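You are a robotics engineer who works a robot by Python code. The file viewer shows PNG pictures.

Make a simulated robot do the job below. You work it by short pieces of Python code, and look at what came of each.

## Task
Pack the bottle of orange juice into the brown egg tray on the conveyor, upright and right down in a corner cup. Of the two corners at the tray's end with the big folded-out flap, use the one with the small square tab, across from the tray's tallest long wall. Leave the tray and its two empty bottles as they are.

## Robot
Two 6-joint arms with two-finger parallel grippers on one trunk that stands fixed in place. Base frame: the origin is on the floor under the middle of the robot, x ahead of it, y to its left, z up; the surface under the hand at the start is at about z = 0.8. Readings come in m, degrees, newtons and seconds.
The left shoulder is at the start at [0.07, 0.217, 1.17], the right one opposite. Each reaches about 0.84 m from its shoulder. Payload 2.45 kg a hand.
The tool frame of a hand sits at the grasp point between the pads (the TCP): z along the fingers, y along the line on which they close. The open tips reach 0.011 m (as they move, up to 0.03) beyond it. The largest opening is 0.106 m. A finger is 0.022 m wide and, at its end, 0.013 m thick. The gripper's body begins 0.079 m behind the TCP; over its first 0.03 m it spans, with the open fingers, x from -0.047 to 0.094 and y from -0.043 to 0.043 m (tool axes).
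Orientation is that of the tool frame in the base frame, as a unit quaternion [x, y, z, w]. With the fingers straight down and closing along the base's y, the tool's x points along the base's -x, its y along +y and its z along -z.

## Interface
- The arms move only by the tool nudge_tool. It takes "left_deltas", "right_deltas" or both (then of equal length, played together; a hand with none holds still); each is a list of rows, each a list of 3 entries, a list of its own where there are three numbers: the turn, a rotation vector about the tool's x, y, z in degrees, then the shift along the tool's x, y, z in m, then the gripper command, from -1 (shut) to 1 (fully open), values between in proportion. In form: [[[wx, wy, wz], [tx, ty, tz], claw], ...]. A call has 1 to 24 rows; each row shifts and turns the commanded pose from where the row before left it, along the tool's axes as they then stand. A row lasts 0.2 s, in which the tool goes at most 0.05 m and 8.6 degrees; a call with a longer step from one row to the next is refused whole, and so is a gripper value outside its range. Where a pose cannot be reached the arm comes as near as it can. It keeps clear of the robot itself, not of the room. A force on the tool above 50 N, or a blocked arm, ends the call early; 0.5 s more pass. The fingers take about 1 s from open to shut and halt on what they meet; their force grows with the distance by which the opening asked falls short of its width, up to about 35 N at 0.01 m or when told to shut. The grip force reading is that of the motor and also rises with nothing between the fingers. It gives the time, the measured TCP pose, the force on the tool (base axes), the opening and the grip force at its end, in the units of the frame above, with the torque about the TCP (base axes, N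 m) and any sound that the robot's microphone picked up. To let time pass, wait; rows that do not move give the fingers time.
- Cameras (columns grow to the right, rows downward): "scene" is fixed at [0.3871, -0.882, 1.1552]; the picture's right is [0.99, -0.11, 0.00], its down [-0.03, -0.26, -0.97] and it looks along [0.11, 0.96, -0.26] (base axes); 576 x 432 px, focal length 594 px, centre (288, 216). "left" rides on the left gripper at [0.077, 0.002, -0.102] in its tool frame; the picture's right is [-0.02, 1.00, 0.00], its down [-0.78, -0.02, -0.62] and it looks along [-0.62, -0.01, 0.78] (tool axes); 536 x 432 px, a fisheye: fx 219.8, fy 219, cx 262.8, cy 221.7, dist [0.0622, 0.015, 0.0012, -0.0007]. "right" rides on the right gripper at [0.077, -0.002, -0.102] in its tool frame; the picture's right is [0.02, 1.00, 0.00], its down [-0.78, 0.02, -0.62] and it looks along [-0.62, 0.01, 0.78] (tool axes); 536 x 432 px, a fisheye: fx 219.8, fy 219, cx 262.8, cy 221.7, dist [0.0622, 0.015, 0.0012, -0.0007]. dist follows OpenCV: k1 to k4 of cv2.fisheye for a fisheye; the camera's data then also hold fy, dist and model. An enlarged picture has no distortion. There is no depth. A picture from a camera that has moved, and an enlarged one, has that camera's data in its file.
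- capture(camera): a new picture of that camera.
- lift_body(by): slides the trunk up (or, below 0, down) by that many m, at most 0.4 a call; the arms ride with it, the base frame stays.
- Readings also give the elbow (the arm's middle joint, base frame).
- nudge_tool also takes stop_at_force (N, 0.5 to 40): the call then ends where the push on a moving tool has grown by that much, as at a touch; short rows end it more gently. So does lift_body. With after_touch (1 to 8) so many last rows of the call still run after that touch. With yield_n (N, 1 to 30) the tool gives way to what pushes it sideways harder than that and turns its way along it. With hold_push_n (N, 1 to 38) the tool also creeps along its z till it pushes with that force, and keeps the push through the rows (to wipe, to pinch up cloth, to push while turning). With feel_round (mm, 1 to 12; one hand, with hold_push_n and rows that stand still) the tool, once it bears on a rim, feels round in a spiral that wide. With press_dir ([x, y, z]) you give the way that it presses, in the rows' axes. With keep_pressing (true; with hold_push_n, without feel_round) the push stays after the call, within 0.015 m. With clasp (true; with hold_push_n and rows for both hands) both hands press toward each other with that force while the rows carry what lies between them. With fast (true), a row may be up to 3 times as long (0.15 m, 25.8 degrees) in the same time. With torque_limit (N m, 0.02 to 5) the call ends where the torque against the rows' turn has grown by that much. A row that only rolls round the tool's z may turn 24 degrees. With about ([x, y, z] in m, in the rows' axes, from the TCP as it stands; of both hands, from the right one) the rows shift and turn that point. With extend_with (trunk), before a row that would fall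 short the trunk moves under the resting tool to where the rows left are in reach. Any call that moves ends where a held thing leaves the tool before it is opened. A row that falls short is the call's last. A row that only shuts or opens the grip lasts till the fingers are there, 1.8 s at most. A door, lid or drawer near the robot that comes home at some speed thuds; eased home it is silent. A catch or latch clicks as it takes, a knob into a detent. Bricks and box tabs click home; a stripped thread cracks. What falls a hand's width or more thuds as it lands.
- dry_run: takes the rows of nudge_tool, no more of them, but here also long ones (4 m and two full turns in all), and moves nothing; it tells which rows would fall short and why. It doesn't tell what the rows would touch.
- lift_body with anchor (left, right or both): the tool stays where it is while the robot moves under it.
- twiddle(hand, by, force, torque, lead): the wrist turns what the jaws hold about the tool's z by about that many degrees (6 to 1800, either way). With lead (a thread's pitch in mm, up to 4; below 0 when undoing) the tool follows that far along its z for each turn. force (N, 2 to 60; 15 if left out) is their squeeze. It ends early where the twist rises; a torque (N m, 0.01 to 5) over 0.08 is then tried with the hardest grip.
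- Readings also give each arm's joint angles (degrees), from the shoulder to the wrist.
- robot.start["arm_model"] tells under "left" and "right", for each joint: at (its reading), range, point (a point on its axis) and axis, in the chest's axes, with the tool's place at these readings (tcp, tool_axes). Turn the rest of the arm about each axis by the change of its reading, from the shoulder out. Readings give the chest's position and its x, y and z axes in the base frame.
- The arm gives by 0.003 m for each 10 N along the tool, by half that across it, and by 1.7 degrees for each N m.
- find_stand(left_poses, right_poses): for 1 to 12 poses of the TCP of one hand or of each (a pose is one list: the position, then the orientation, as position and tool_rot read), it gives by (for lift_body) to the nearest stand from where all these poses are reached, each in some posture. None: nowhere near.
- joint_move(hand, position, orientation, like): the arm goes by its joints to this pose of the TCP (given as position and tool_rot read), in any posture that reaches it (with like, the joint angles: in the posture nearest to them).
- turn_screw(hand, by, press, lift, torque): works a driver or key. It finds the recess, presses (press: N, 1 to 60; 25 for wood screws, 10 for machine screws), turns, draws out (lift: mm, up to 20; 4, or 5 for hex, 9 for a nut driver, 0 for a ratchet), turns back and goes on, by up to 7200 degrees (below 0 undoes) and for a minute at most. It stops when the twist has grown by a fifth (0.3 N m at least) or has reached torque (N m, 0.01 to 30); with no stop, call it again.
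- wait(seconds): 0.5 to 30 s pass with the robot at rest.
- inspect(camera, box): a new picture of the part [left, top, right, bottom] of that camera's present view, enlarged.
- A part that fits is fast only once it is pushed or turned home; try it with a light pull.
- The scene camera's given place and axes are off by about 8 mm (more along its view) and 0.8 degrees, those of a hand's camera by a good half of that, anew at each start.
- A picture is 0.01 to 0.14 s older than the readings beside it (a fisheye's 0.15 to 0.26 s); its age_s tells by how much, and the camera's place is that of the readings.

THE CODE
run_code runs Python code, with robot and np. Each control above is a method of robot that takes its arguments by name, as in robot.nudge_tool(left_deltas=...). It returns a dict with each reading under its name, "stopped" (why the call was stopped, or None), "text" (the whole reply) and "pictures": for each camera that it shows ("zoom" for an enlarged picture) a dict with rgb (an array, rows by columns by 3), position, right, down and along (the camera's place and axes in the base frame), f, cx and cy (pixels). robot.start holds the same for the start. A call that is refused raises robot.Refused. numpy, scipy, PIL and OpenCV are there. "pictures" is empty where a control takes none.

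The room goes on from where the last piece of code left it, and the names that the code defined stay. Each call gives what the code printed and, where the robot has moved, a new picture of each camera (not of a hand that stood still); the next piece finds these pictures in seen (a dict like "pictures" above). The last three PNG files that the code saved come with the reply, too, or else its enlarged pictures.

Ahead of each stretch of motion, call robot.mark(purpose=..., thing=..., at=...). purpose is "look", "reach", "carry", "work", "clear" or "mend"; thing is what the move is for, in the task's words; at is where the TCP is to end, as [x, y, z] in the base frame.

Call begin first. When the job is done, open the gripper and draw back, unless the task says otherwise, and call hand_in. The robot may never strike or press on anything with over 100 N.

Request:
begin()

```text
The code runs in /workdir/runs/start0.
t: 0.0
left_position: [0.401, 0.3371, 1.0297]
left_tool_rot: [-0.001, 1.0, -0.001, 0.0]
left_force: [0.2, -0.1, -0.4]
left_ft_torque: [-0.01, 0.04, -0.02]
left_grip_width: 0.106
left_finger_force: 0.1
left_joint angles: [-4.5, 130.6, 0.0, 120.6, 124.4, -66.5, 24.9]
left_elbow: [0.1161, 0.4437, 1.3621]
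right_position: [0.3821, -0.3665, 1.0302]
right_tool_rot: [0.0, 1.0, 0.0, -0.001]
right_force: [-0.5, -0.1, 0.1]
right_ft_torque: [0.01, 0.0, -0.02]
right_grip_width: 0.1062
right_finger_force: 0.1
right_joint angles: [10.9, 97.3, 0.0, 122.2, 101.9, -95.3, 32.1]
right_elbow: [0.0908, -0.5115, 1.2144]
trunk travel left (down, up): [-0.643, 0.297]
chest position: [0.0024, 0.0001, 1.17]
chest axes: [[1.0, 0.0002, -0.002], [-0.0002, 1.0, 0.0002], [0.002, -0.0002, 1.0]]
at 0 s; pictures: scene, right, left
```

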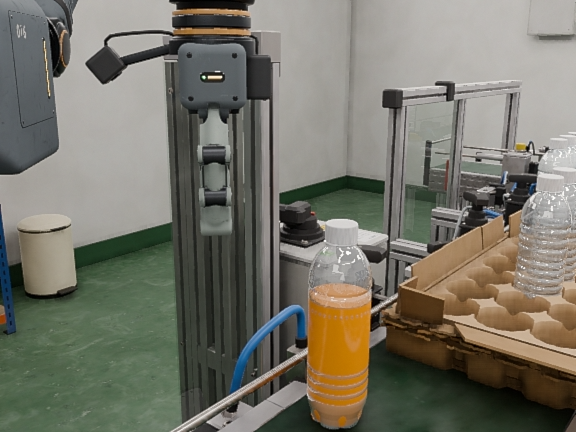

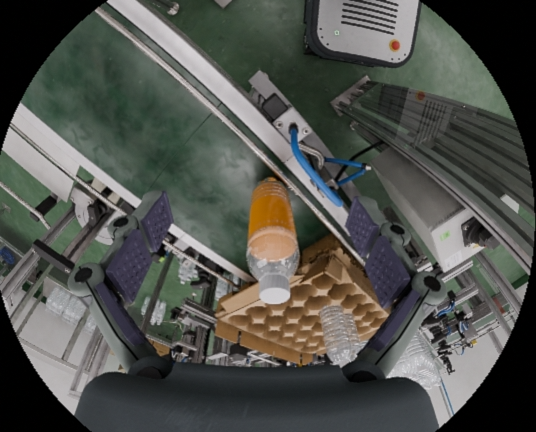

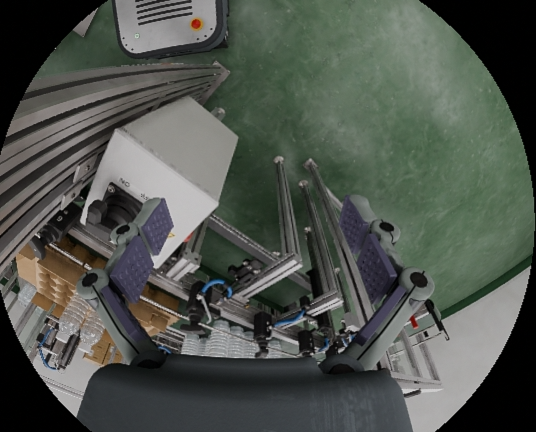

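```python
import json
from PIL import Image
print(robot.start.keys())
for k,p in robot.start['pictures'].items():
    print(k,{a:(b if a!='rgb' else b.shape) for a,b in p.items()})
print(robot.start['arm_model'])
r=robot.inspect(camera='scene',box=[370,150,576,432]); z1=r['pictures']['zoom']; print(r['text'])
r=robot.inspect(camera='right',box=[200,220,400,380]); z2=r['pictures']['zoom']; print(r['text'])
r=robot.inspect(camera='left',box=[0,220,200,380]); z3=r['pictures']['zoom']; print(r['text'])
```

```text
dict_keys(['stopped', 'text', 't', 'left_position', 'left_tool_rot', 'left_force', 'left_ft_torque', 'left_grip_width', 'left_finger_force', 'left_joint angles', 'left_elbow', 'right_position', 'right_tool_rot', 'right_force', 'right_ft_torque', 'right_grip_width', 'right_finger_force', 'right_joint angles', 'right_elbow', 'trunk travel left (down, up)', 'chest position', 'chest axes', 'pictures', 'arm_model'])
scene {'position': array([ 0.3871, -0.882 ,  1.1552]), 'right': array([ 0.9936, -0.1131,  0.    ]), 'down': array([-0.0295, -0.2594, -0.9653]), 'along': array([ 0.1092,  0.9591, -0.261 ]), 'f': 593.5, 'cx': 288.0, 'cy': 216.0, 'age_s': 0.038, 'rgb': (432, 576, 3)}
right {'position': array([ 0.304 , -0.3692,  1.1325]), 'right': array([-0.0207,  0.9998,  0.0015]), 'down': array([0.7831, 0.0153, 0.6218]), 'along': array([ 0.6216,  0.0141, -0.7831]), 'f': 219.8, 'cx': 262.8, 'cy': 221.7, 'fy': 219.0, 'dist': array([ 0.0622,  0.015 ,  0.0012, -0.0007]), 'model': 'fisheye', 'age_s': 0.236, 'rgb': (432, 536, 3)}
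left {'position': array([0.3256, 0.3386, 1.1332]), 'right': array([2.270e-02, 9.998e-01, 8.000e-04]), 'down': array([ 0.7832, -0.0182,  0.6215]), 'along': array([ 0.6213, -0.0135, -0.7834]), 'f': 219.8, 'cx': 262.8, 'cy': 221.7, 'fy': 219.0, 'dist': array([ 0.0622,  0.015 ,  0.0012, -0.0007]), 'model': 'fisheye', 'age_s': 0.182, 'rgb': (432, 536, 3)}
{'left': {'at': [-4.47, 130.64, 0.0, 120.63, 124.43, -66.49, 24.89], 'range': [[-66.0, 170.0], [-23.0, 147.0], [0.0, 0.0], [2.0, 144.0], [-164.0, 164.0], [-115.0, 55.0], [-172.0, 172.0]], 'point': [[0.0676, 0.1479, 0.0005], [0.0676, 0.217, 0.0005], [0.072, 0.2847, 0.0585], [0.1118, 0.4428, 0.1915], [0.214, 0.4223, 0.166], [0.3966, 0.3375, 0.0792], [0.3968, 0.3375, 0.0242]], 'axis': [[0.0, -1.0, 0.0002], [0.9971, 0.0, -0.0759], [0.0, 0.0, 0.0], [-0.0576, 0.6511, -0.7568], [-0.8328, 0.3867, 0.3961], [-0.4215, -0.9068, -0.0009], [-0.0033, 0.0005, 1.0]], 'slides': [False, False, False, False, False, False, False], 'tcp': [0.3973, 0.3374, -0.1378], 'tool_axes': [[-1.0, 0.0007, -0.0033], [0.0007, 1.0, -0.0005], [0.0033, -0.0005, -1.0]]}, 'right': {'at': [10.89, 97.26, 0.0, 122.21, 101.89, -95.34, 32.06], 'range': [[-66.0, 170.0], [-23.0, 147.0], [0.0, 0.0], [2.0, 144.0], [-164.0, 164.0], [-115.0, 55.0], [-172.0, 172.0]], 'point': [[0.0676, -0.1474, 0.0006], [0.0676, -0.2164, 0.0006], [0.0655, -0.305, 0.0117], [0.0895, -0.5116, 0.0433], [0.1914, -0.4819, 0.0592], [0.3763, -0.366, 0.0801], [0.3764, -0.366, 0.0251]], 'axis': [[0.0, -1.0, 0.0002], [-0.9816, 0.0, -0.1909], [0.0, 0.0, 0.0], [-0.1894, 0.1266, 0.9737], [0.8434, 0.5287, 0.0953], [0.531, -0.8474, 0.0018], [0.0029, -0.0004, -1.0]], 'slides': [False, False, False, False, False, False, False], 'tcp': [0.3769, -0.3661, -0.1369], 'tool_axes': [[-1.0, -0.0002, -0.0029], [-0.0002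, 1.0, -0.0004], [0.0029, -0.0004, -1.0]]}}
1.53 times; it has an f, cx and cy of its own
2.09 times; it has an f, cx and cy of its own
1.13 times; it has an f, cx and cy of its own
at 0 s; pictures: 002_zoom.png, 003_zoom.png, 004_zoom.png
```

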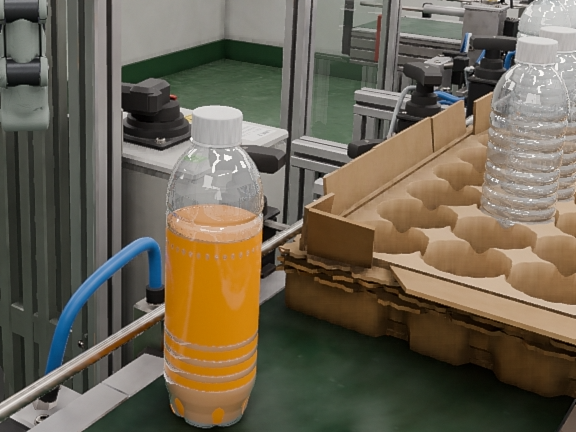

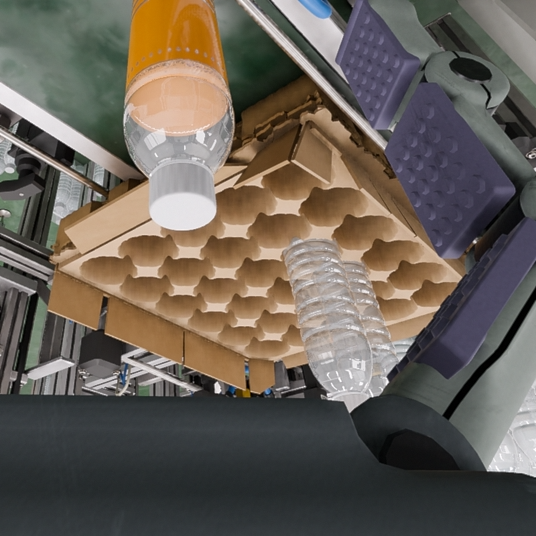

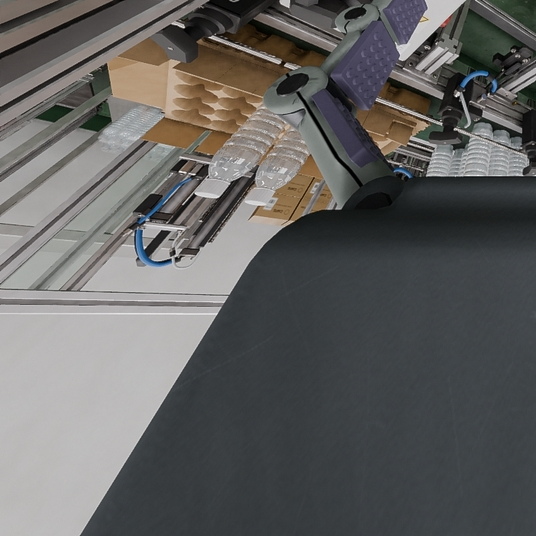

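```python
import cv2
def save(z,name,rot=False,scale=1.6):
    im=Image.fromarray(z['rgb'])
    if rot: im=im.rotate(180)
    if scale!=1: im=im.resize((int(im.width*scale),int(im.height*scale)),Image.LANCZOS)
    im.save(name)
def zoom(cam,box):
    r=robot.inspect(camera=cam,box=box); print(r['text']); return r['pictures']['zoom']
za=zoom('scene',[376,230,526,380]); save(za,'a.png',scale=2)
zb=zoom('right',[285,230,375,320]); save(zb,'b.png',scale=2)
zc=zoom('right',[205,270,305,370]); save(zc,'c.png',scale=2)
print({a:b for a,b in zb.items() if a!='rgb'}, zb['rgb'].shape, za['rgb'].shape)
```

```text
2.88 times; it has an f, cx and cy of its own
5.07 times; it has an f, cx and cy of its own
4.32 times; it has an f, cx and cy of its own
{'position': array([ 0.304 , -0.3692,  1.1325]), 'right': array([-0.0207,  0.9998,  0.0015]), 'down': array([0.7831, 0.0153, 0.6218]), 'along': array([ 0.6216,  0.0141, -0.7831]), 'f': 1113.3, 'cx': -113.0, 'cy': -38.7, 'age_s': 0.236} (536, 536, 3) (432, 576, 3)
at 0 s; pictures: a.png, b.png, c.png
```

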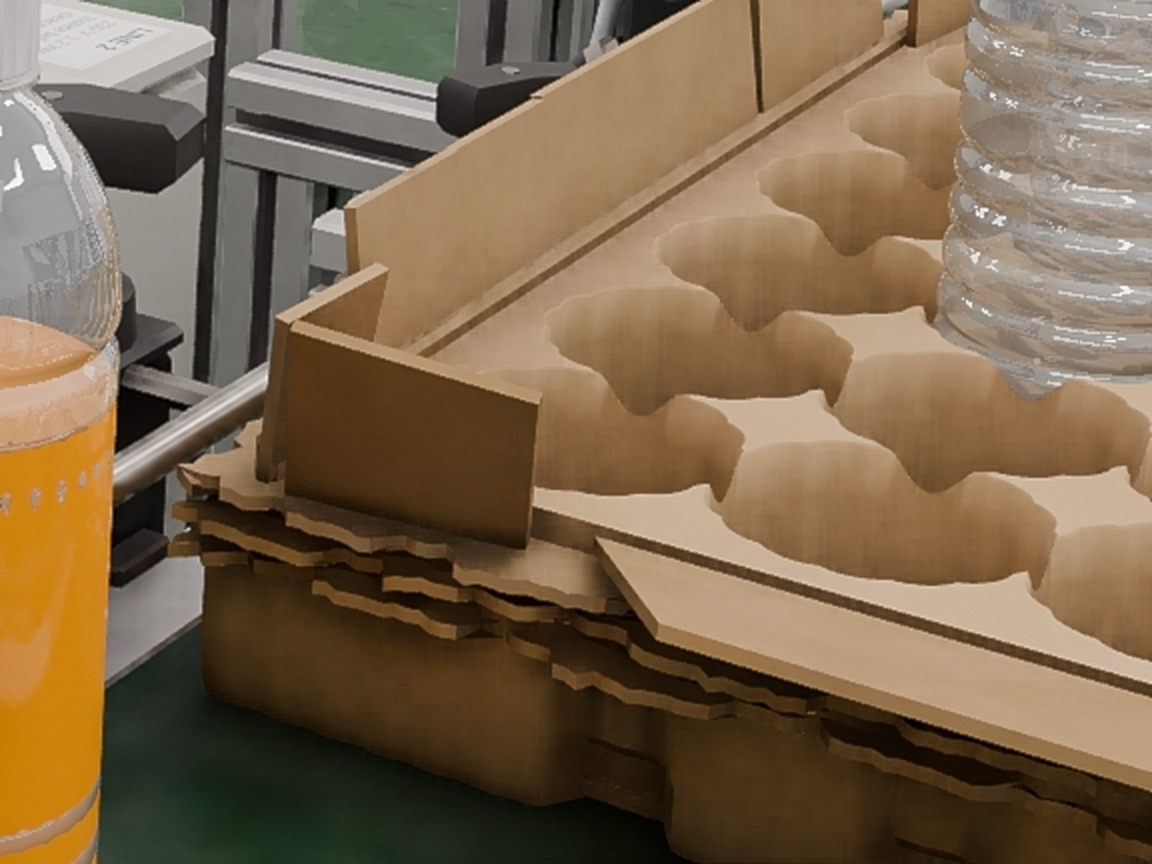

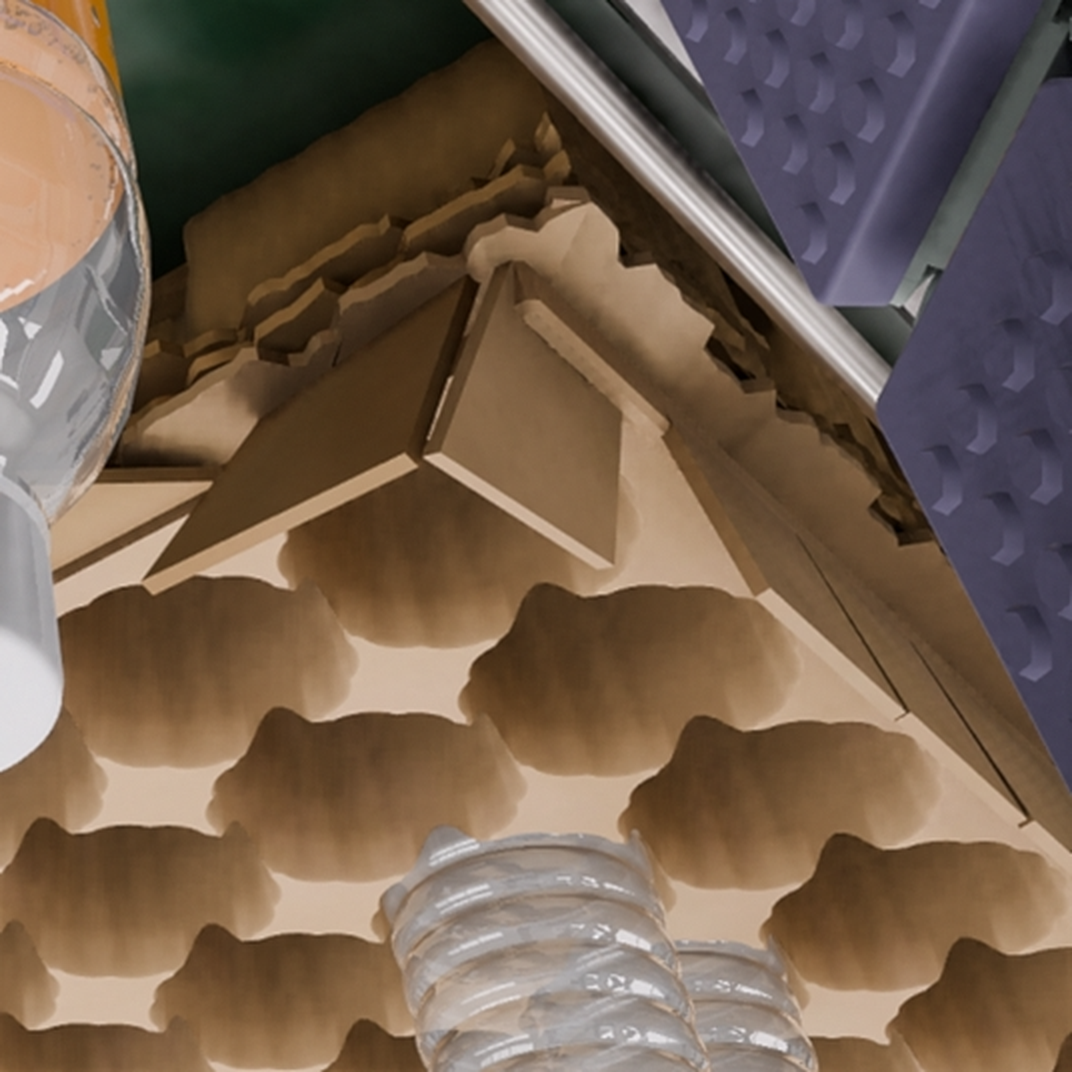

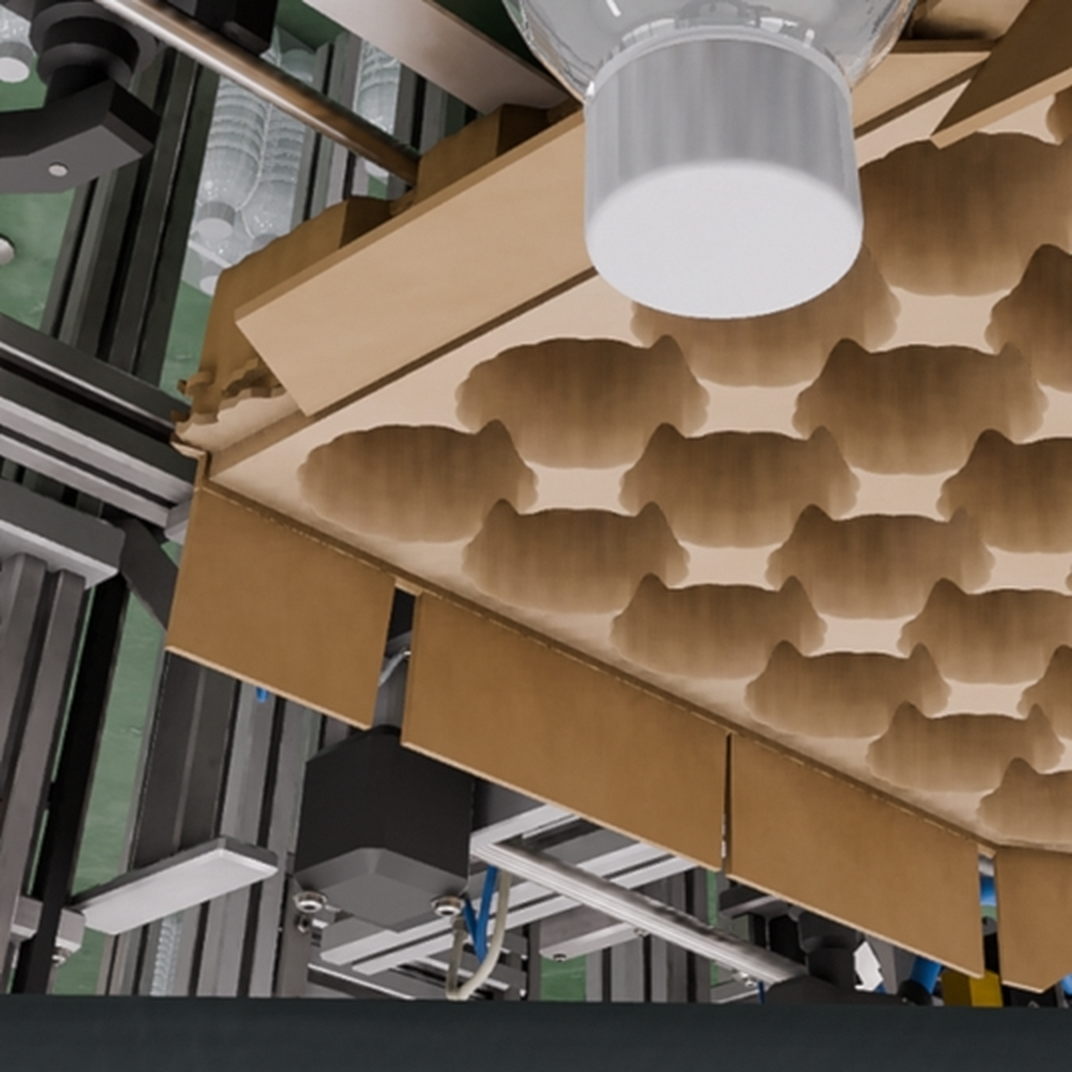

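```python
def ray(p,u,v):
    if p.get('model')=='fisheye':
        K=np.array([[p['f'],0,p['cx']],[0,p['fy'],p['cy']],[0,0,1]])
        x,y=cv2.fisheye.undistortPoints(np.array([[[u,v]]],float),K,np.array(p['dist']))[0,0]
    else:
        x=(u-p['cx'])/p['f']; y=(v-p['cy'])/p['f']
    d=x*p['right']+y*p['down']+p['along']; return np.array(p['position']),d/np.linalg.norm(d)
def proj(p,X):
    X=np.atleast_2d(X)-p['position']
    c=np.stack([X@p['right'],X@p['down'],X@p['along']],1)
    if p.get('model')=='fisheye':
        r=np.hypot(c[:,0],c[:,1]); th=np.arctan2(r,c[:,2]); k=p['dist']
        td=th*(1+k[0]*th**2+k[1]*th**4+k[2]*th**6+k[3]*th**8)
        return np.stack([p['cx']+p['f']*td*c[:,0]/r,p['cy']+p['fy']*td*c[:,1]/r],1)
    return np.stack([p['cx']+p['f']*c[:,0]/c[:,2],p['cy']+p['f']*c[:,1]/c[:,2]],1)
def tri(*rays):
    A=np.zeros((3,3));b=np.zeros(3)
    for o,d in rays:
        M=np.eye(3)-np.outer(d,d);A+=M;b+=M@o
    X=np.linalg.solve(A,b)
    return X,[round(float(np.linalg.norm(np.cross(X-o,d))),4) for o,d in rays]
def onz(r,z):
    o,d=r; return o+d*(z-o[2])/d[2]
np.set_printoptions(precision=4,suppress=True)
pairs={'endtab top far':((540,398),(150,587)),'endtab top corner':((294,328),(412,459)),'sidetab top corner':((283,319),(430,455)),'sidetab top far':((383,267),(610,565)),'wall top start':((351,207),(762,595)),'endtab bottom corner':((286,495),(468,280)),'wall notch':((537,95),(903,714))}
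for k,(a,b) in pairs.items():
    print(k,tri(ray(za,a[0]/2,a[1]/2),ray(zb,b[0]/2,b[1]/2)))
zd=zoom('scene',[290,210,390,310]); save(zd,'a.png',scale=2)
ze=zoom('scene',[290,332,390,432]); save(ze,'b.png',scale=2)
zf=zoom('right',[205,170,345,310]); save(zf,'c.png',scale=2)
```

```text
endtab top far (array([ 0.6295, -0.2976,  0.8994]), [0.004, 0.004])
endtab top corner (array([ 0.5929, -0.2596,  0.9002]), [0.004, 0.004])
sidetab top corner (array([ 0.5912, -0.2572,  0.901 ]), [0.0037, 0.0037])
sidetab top far (array([ 0.6254, -0.218 ,  0.8964]), [0.0043, 0.0043])
wall top start (array([ 0.6262, -0.1931,  0.9013]), [0.0046, 0.0046])
endtab bottom corner (array([ 0.6008, -0.2372,  0.8532]), [0.0043, 0.0043])
wall notch (array([ 0.6808, -0.1472,  0.9011]), [0.0055, 0.0055])
4.32 times; it has an f, cx and cy of its own
4.32 times; it has an f, cx and cy of its own
3.54 times; it has an f, cx and cy of its own
at 0 s; pictures: a.png, b.png, c.png
```

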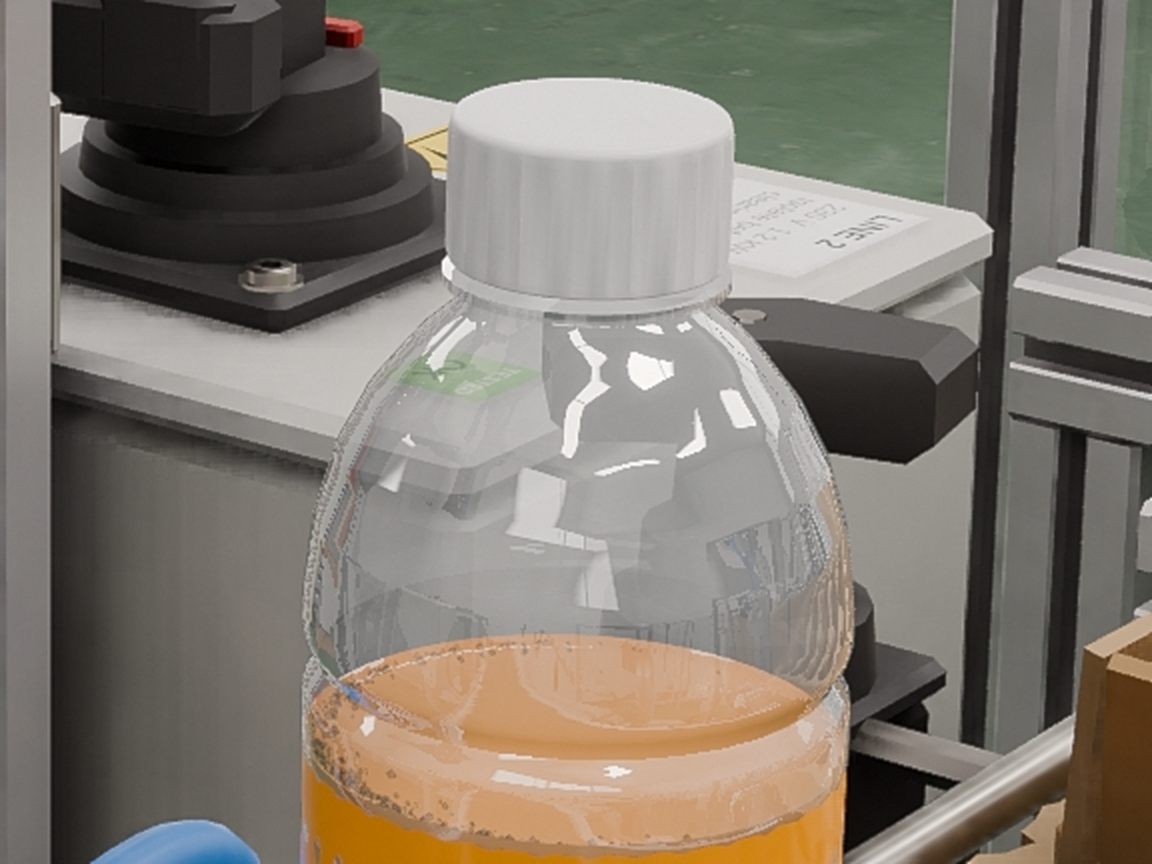

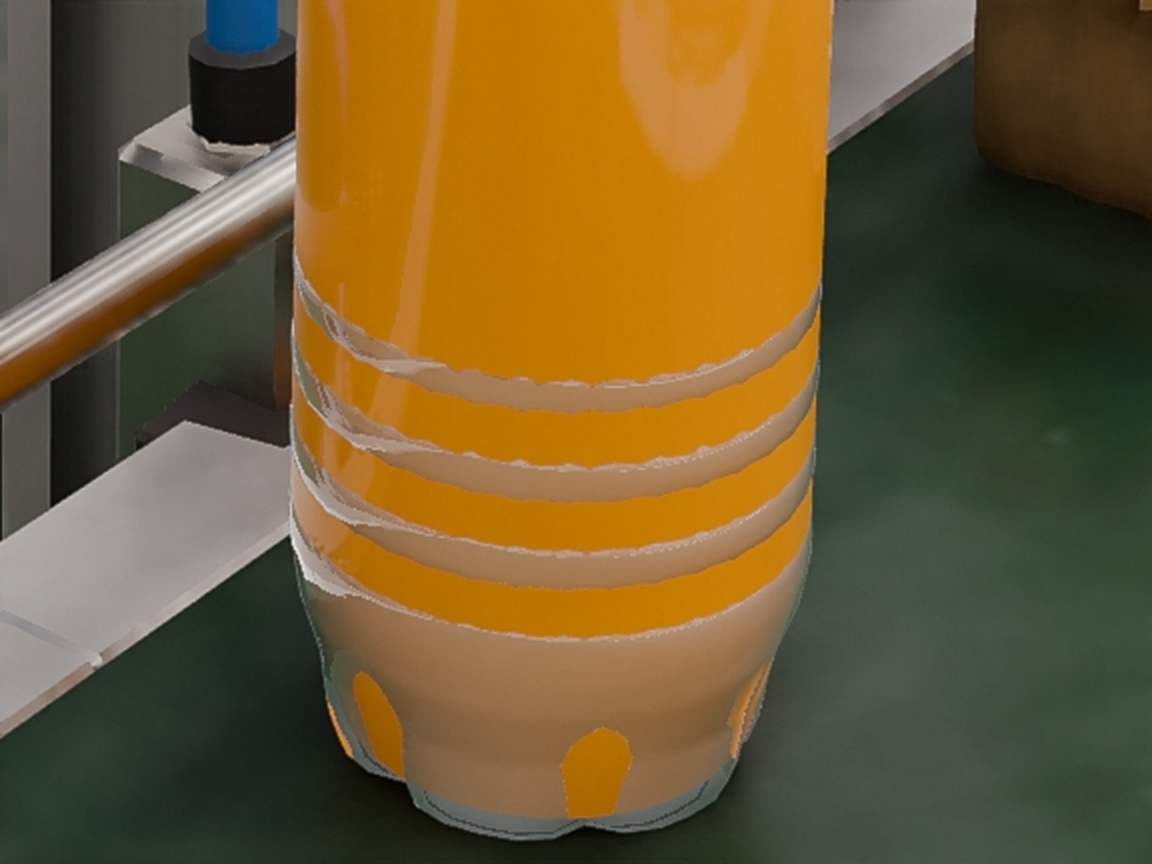

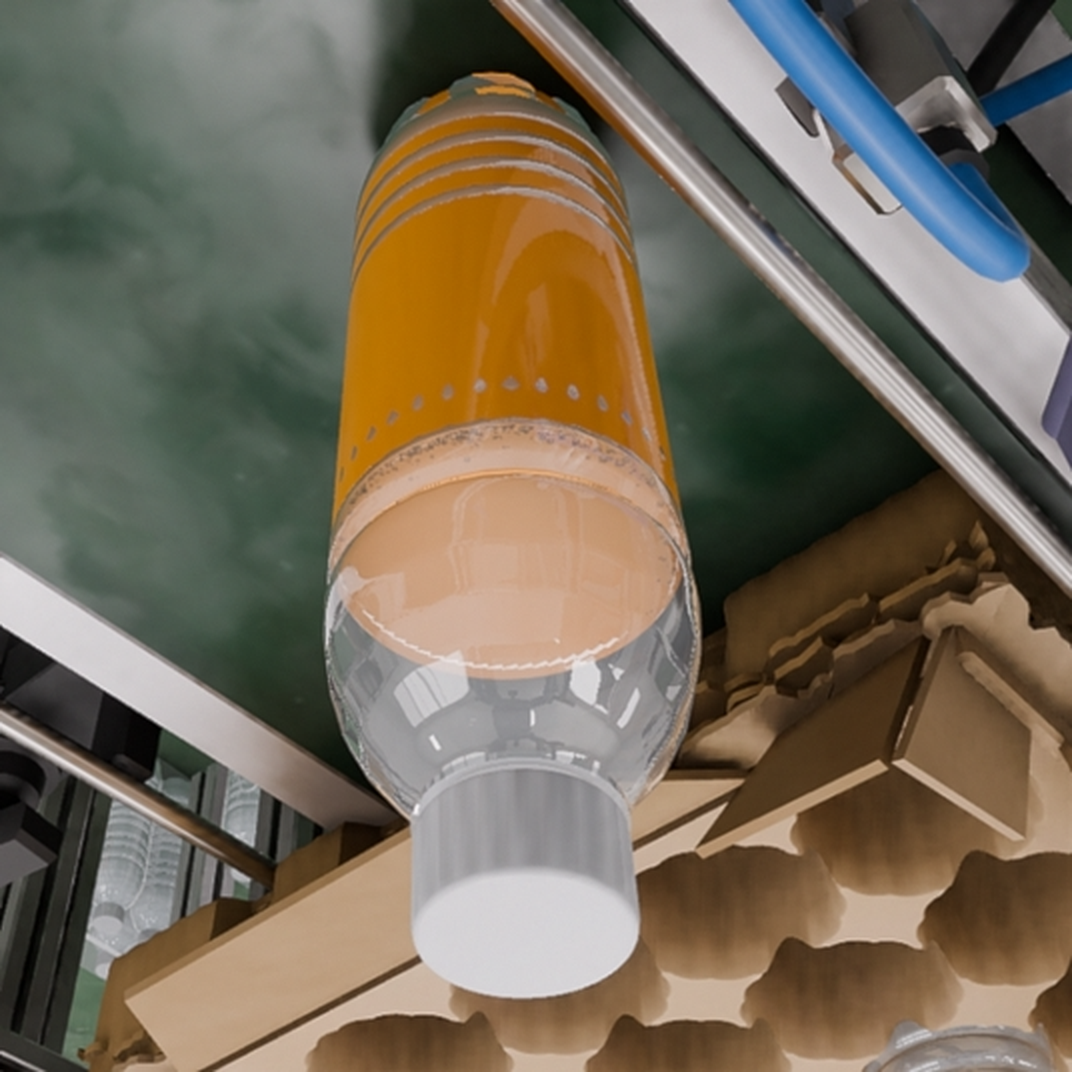

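```python
capT,e=tri(ray(zd,592/2,119/2),ray(zf,526/2,932/2)); print(capT,e)
ds=(capT-zd['position'])@zd['along']; dr=(capT-zf['position'])@zf['along']
print('cap dia',(735-449)/2/zd['f']*ds,(640-412)/2/zf['f']*dr, 'body',(852-303)/2/zd['f']*(ds+0.06*.26))
print('bottom',onz(ray(ze,545/2,745/2),0.8), onz(ray(ze,545/2,838/2),0.8), onz(ray(zf,490/2,72/2),0.8))
zg=zoom('scene',[466,130,576,310]); save(zg,'a.png',scale=2)
zh=zoom('right',[280,285,400,375]); save(zh,'b.png',scale=2)
zi=zoom('scene',[150,30,290,250]); save(zi,'c.png',scale=2)
print(proj(zi,robot.start['right_position'])*2)
```

```text
[ 0.5    -0.3527  1.0048] [0.0031, 0.0031]
cap dia 0.031193097601138697 0.03252058942860744 body 0.06154797962148452
bottom [ 0.4956 -0.3633  0.8   ] [ 0.4922 -0.381   0.8   ] [ 0.473  -0.3528  0.8   ]
2.40 times; it has an f, cx and cy of its own
3.32 times; it has an f, cx and cy of its own
1.96 times; it has an f, cx and cy of its own
[[562.9223 673.2491]]
at 0 s; pictures: a.png, b.png, c.png
```

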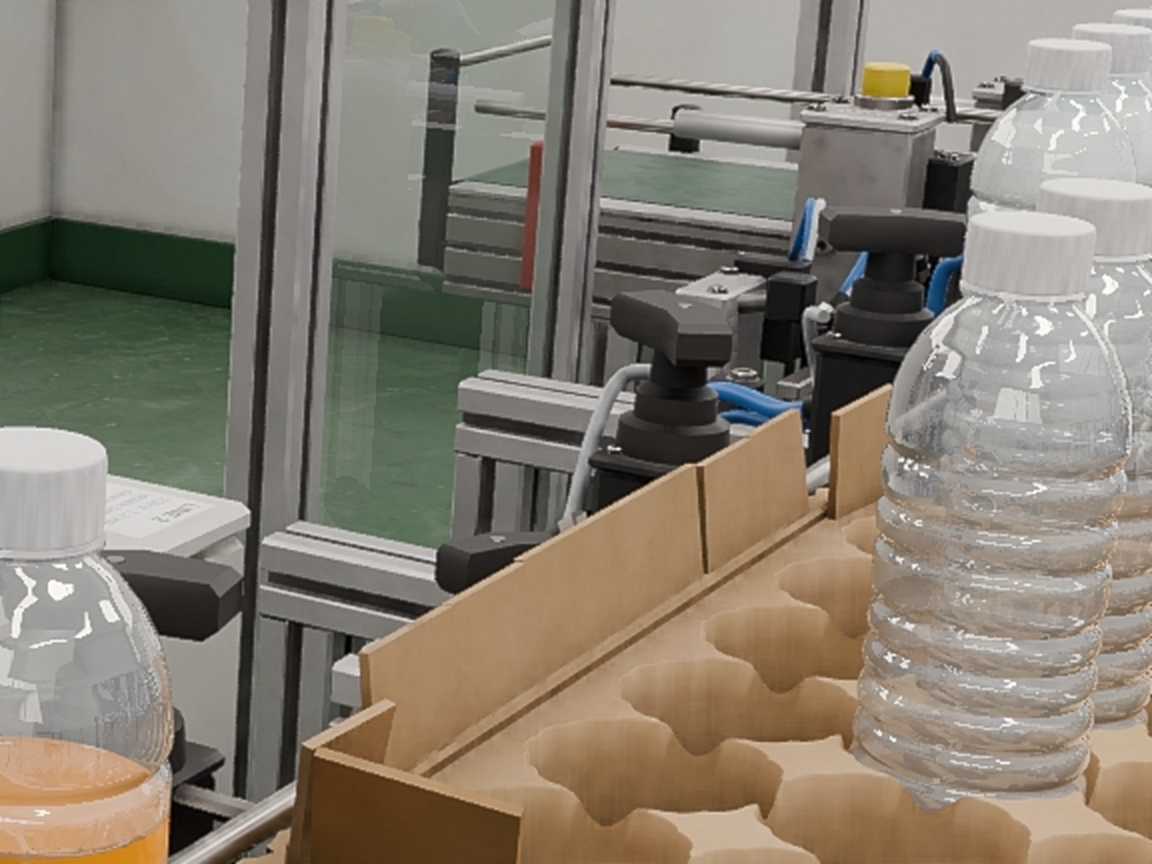

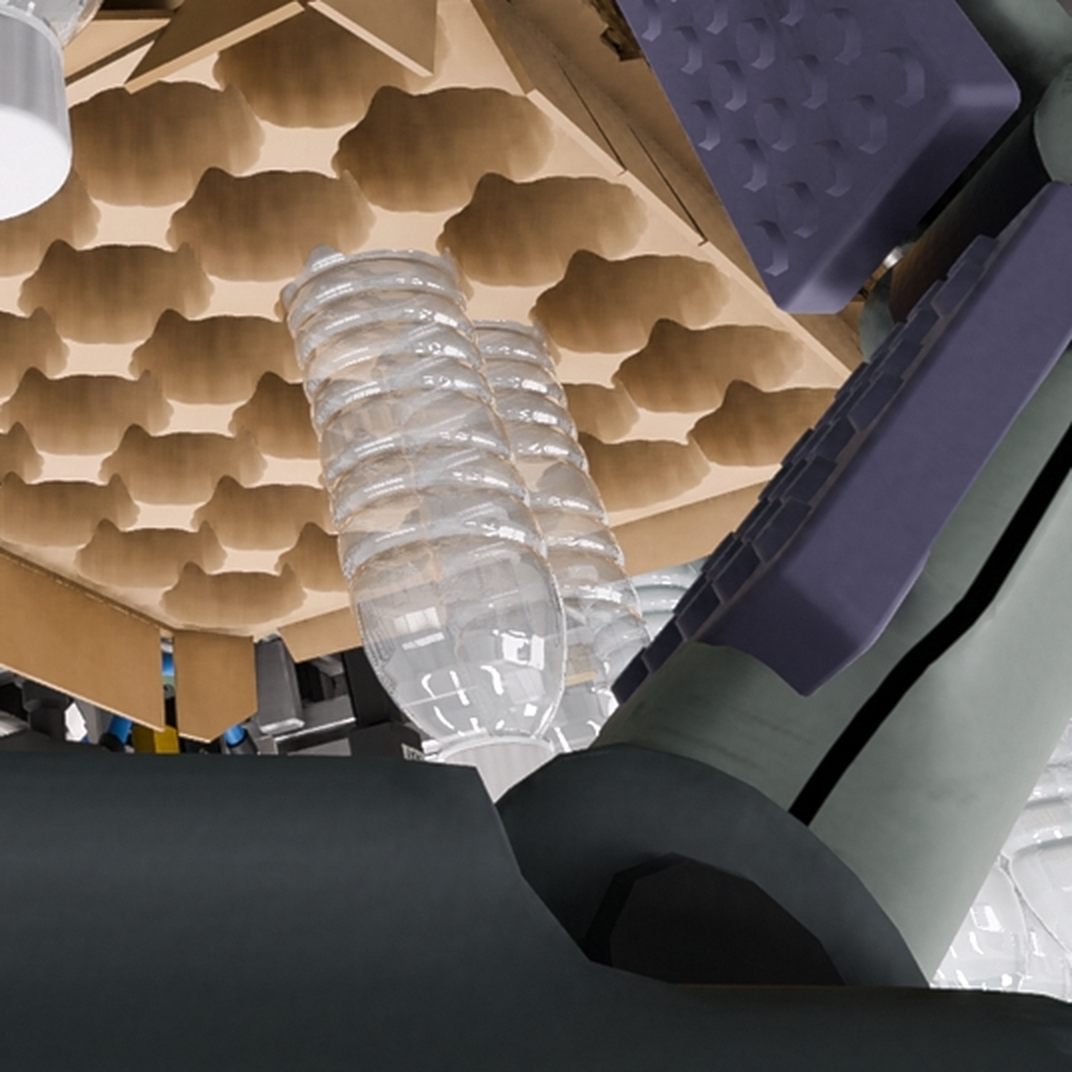

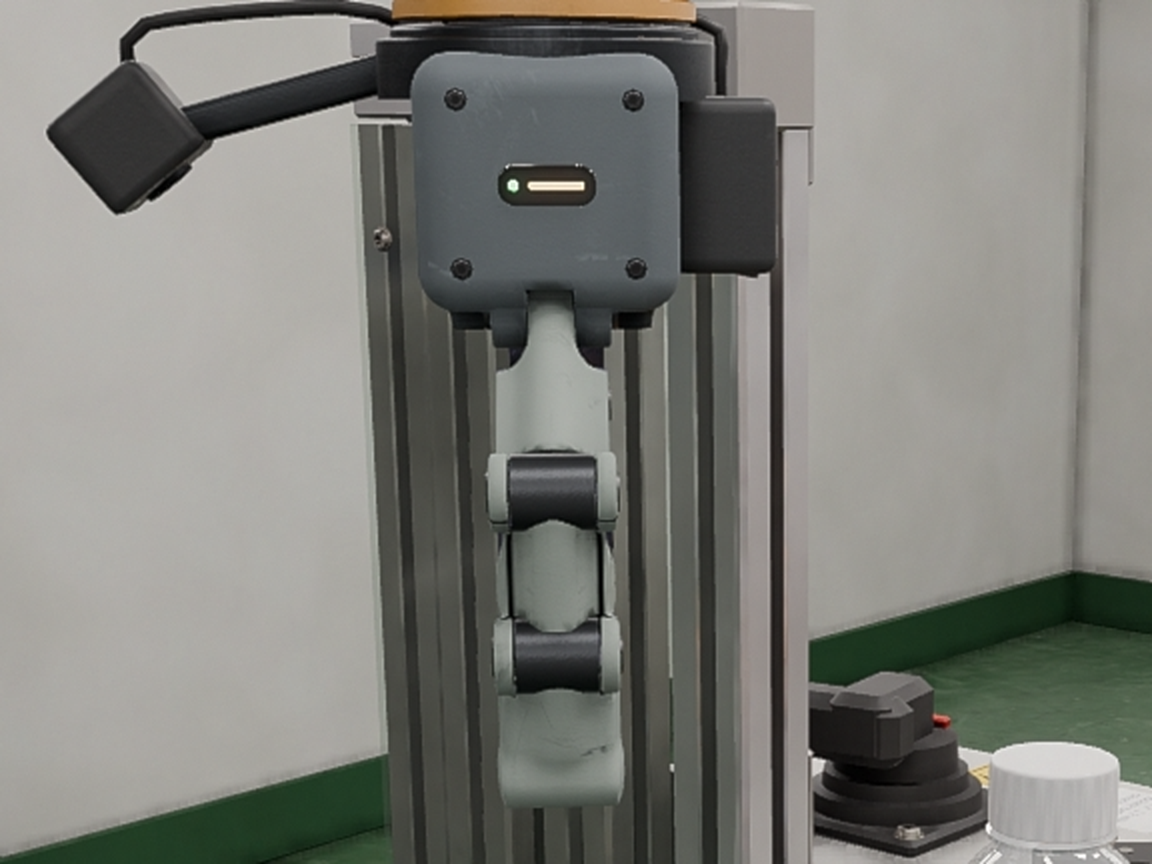

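```python
def rect(p,z,x0=0.56,x1=0.80,y0=-0.38,y1=-0.14,res=0.0003):
    xs=np.arange(x1,x0,-res); ys=np.arange(y1,y0,-res)
    Y,X=np.meshgrid(ys,xs)
    uv=proj(p,np.stack([X.ravel(),Y.ravel(),np.full(X.size,z)],1)).reshape(X.shape+(2,)).astype(np.float32)
    im=cv2.remap(np.ascontiguousarray(p['rgb']),uv[...,0]-.5,uv[...,1]-.5,cv2.INTER_CUBIC)
    for x in np.arange(np.ceil(x0/0.02)*0.02,x1,0.02):
        r=int((x1-x)/res); cv2.line(im,(0,r),(12,r),(0,255,255),1); cv2.putText(im,'%.2f'%x,(14,r+4),0,0.4,(0,255,255),1)
    for y in np.arange(np.ceil(y0/0.02)*0.02,y1,0.02):
        c=int((y1-y)/res); cv2.line(im,(c,0),(c,12),(0,255,255),1); cv2.putText(im,'%.2f'%y,(c-18,24),0,0.4,(0,255,255),1)
    return im
Image.fromarray(np.hstack([rect(za,0.865),rect(zb,0.865)])).save('a.png')
Image.fromarray(rect(z2,0.865,0.55,1.25,-0.55,0.15,0.0007)).save('b.png')
q=[0,1,0,0]
print(robot.find_stand(right_poses=[[0.5,-0.353,1.012]+q,[0.5,-0.353,1.13]+q,[0.65,-0.245,1.13]+q,[0.65,-0.245,1.02]+q])['text'])
print(robot.dry_run(right_deltas=[[[0,0,0],[-0.118,0.0135,0.018],0],[[0,0,0],[0,0,-0.12],-1],[[0,0,0],[-0.15,0.108,0],-1],[[0,0,0],[0,0,0.11],-1]])['text'])
```

```text
by: None
right hand would fall short: row 1, 2, 3, 4 (row 1: joint 2 at its end (1 is at the shoulder); short by 0.021 m and 0.0 degrees; the last pose is in reach with the trunk moved by 0.1 m; with extend_with the robot looks for a place from which the rows are in reach)
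at 0 s; pictures: scene, a.png, b.png
```

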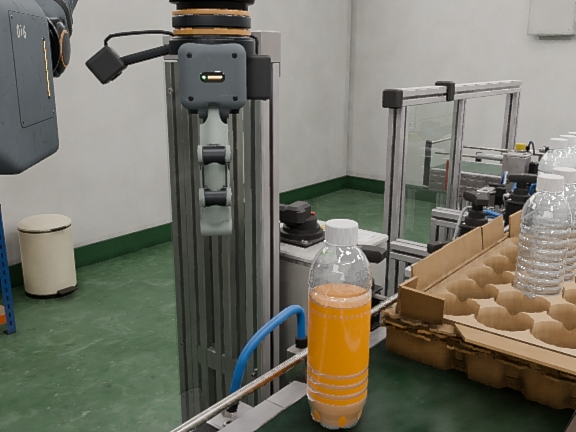

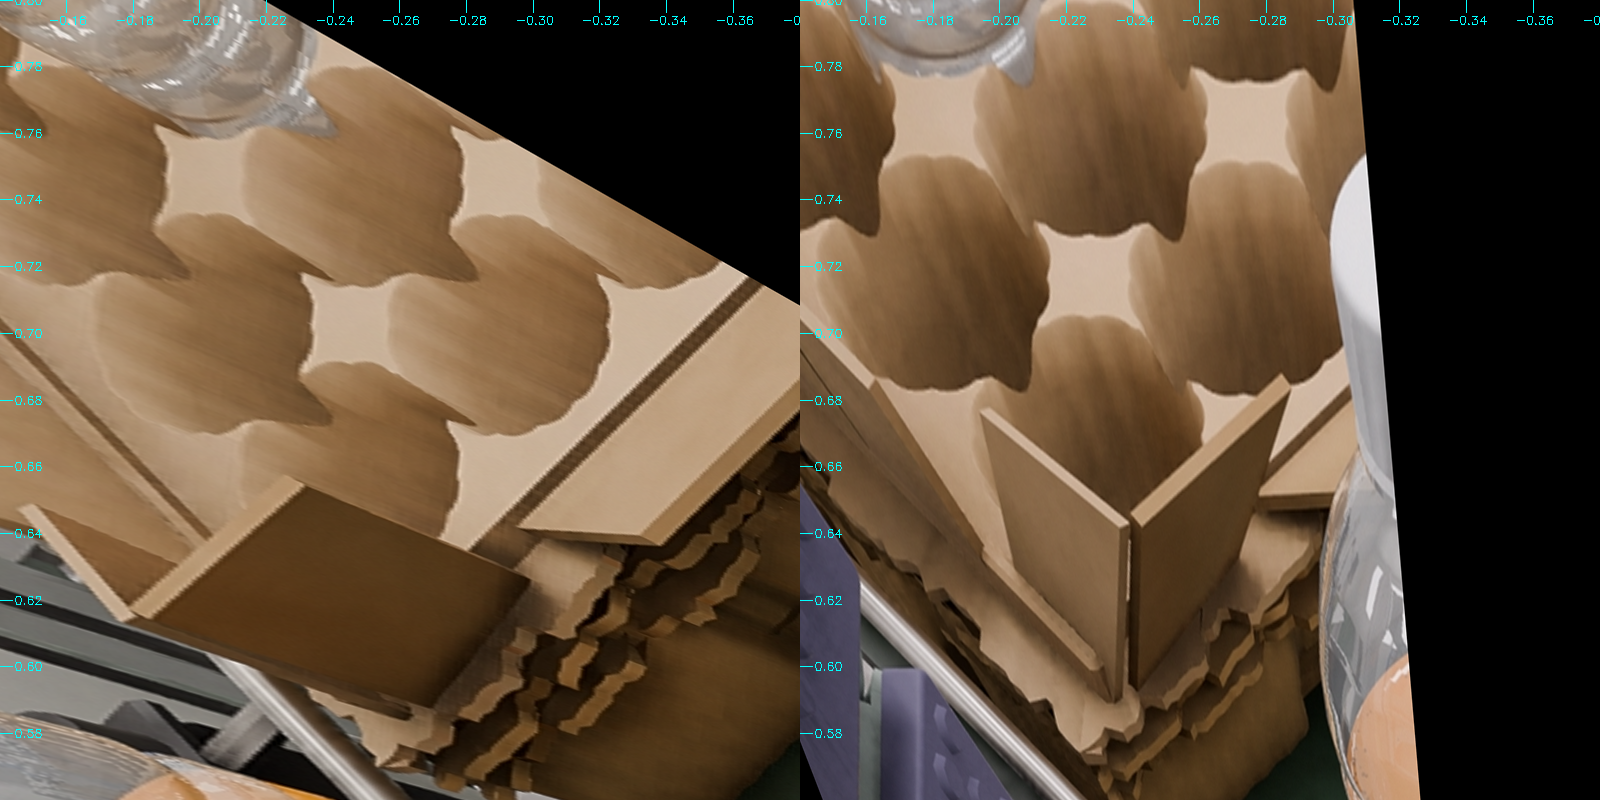

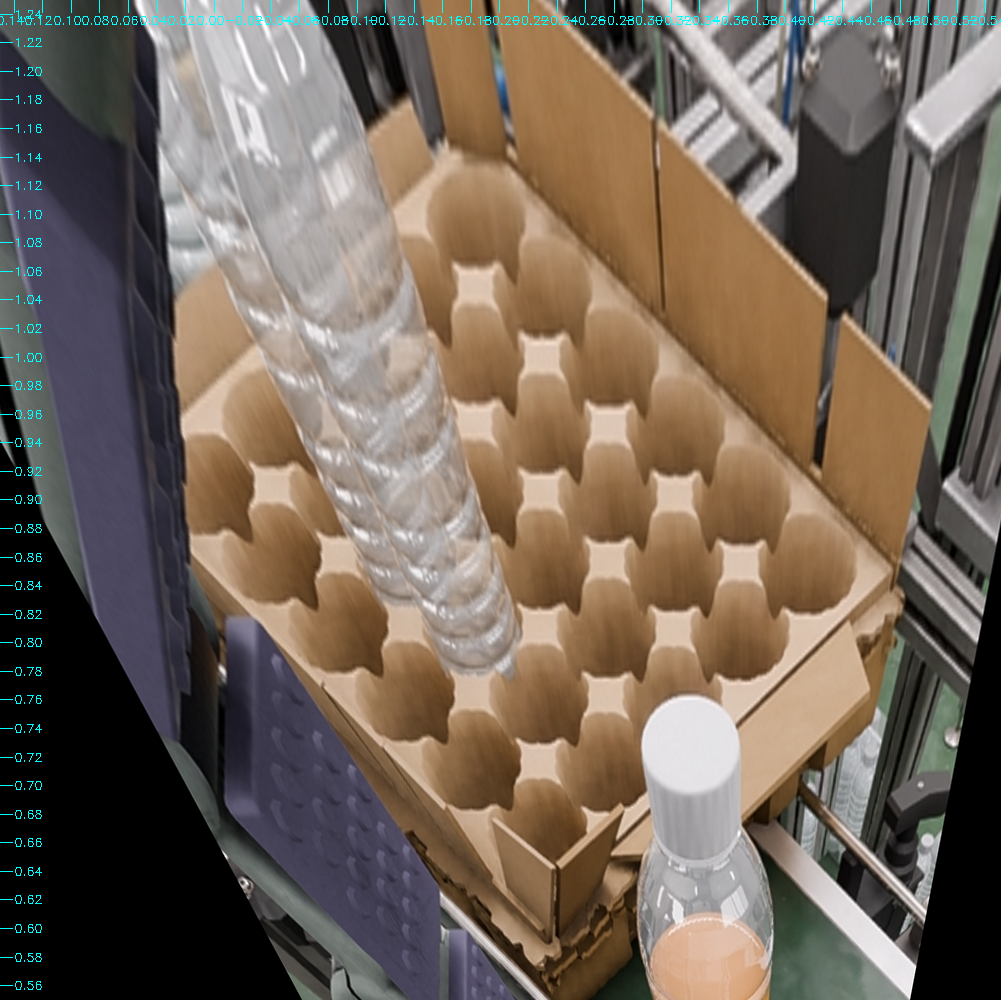

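```python
zj=zoom('left',[70,280,190,370]); save(zj,'a.png',scale=2,rot=True)
zk=zoom('left',[10,230,100,330]); save(zk,'b.png',scale=2,rot=True)
pl=robot.capture(camera='left')['pictures']['left']
Image.fromarray(pl['rgb'][210:390,0:220]).rotate(180).resize((1100,900),Image.LANCZOS).save('c.png')
```

```text
2.56 times; it has an f, cx and cy of its own
1.16 times; it has an f, cx and cy of its own
at 0 s; pictures: a.png, b.png, c.png
```

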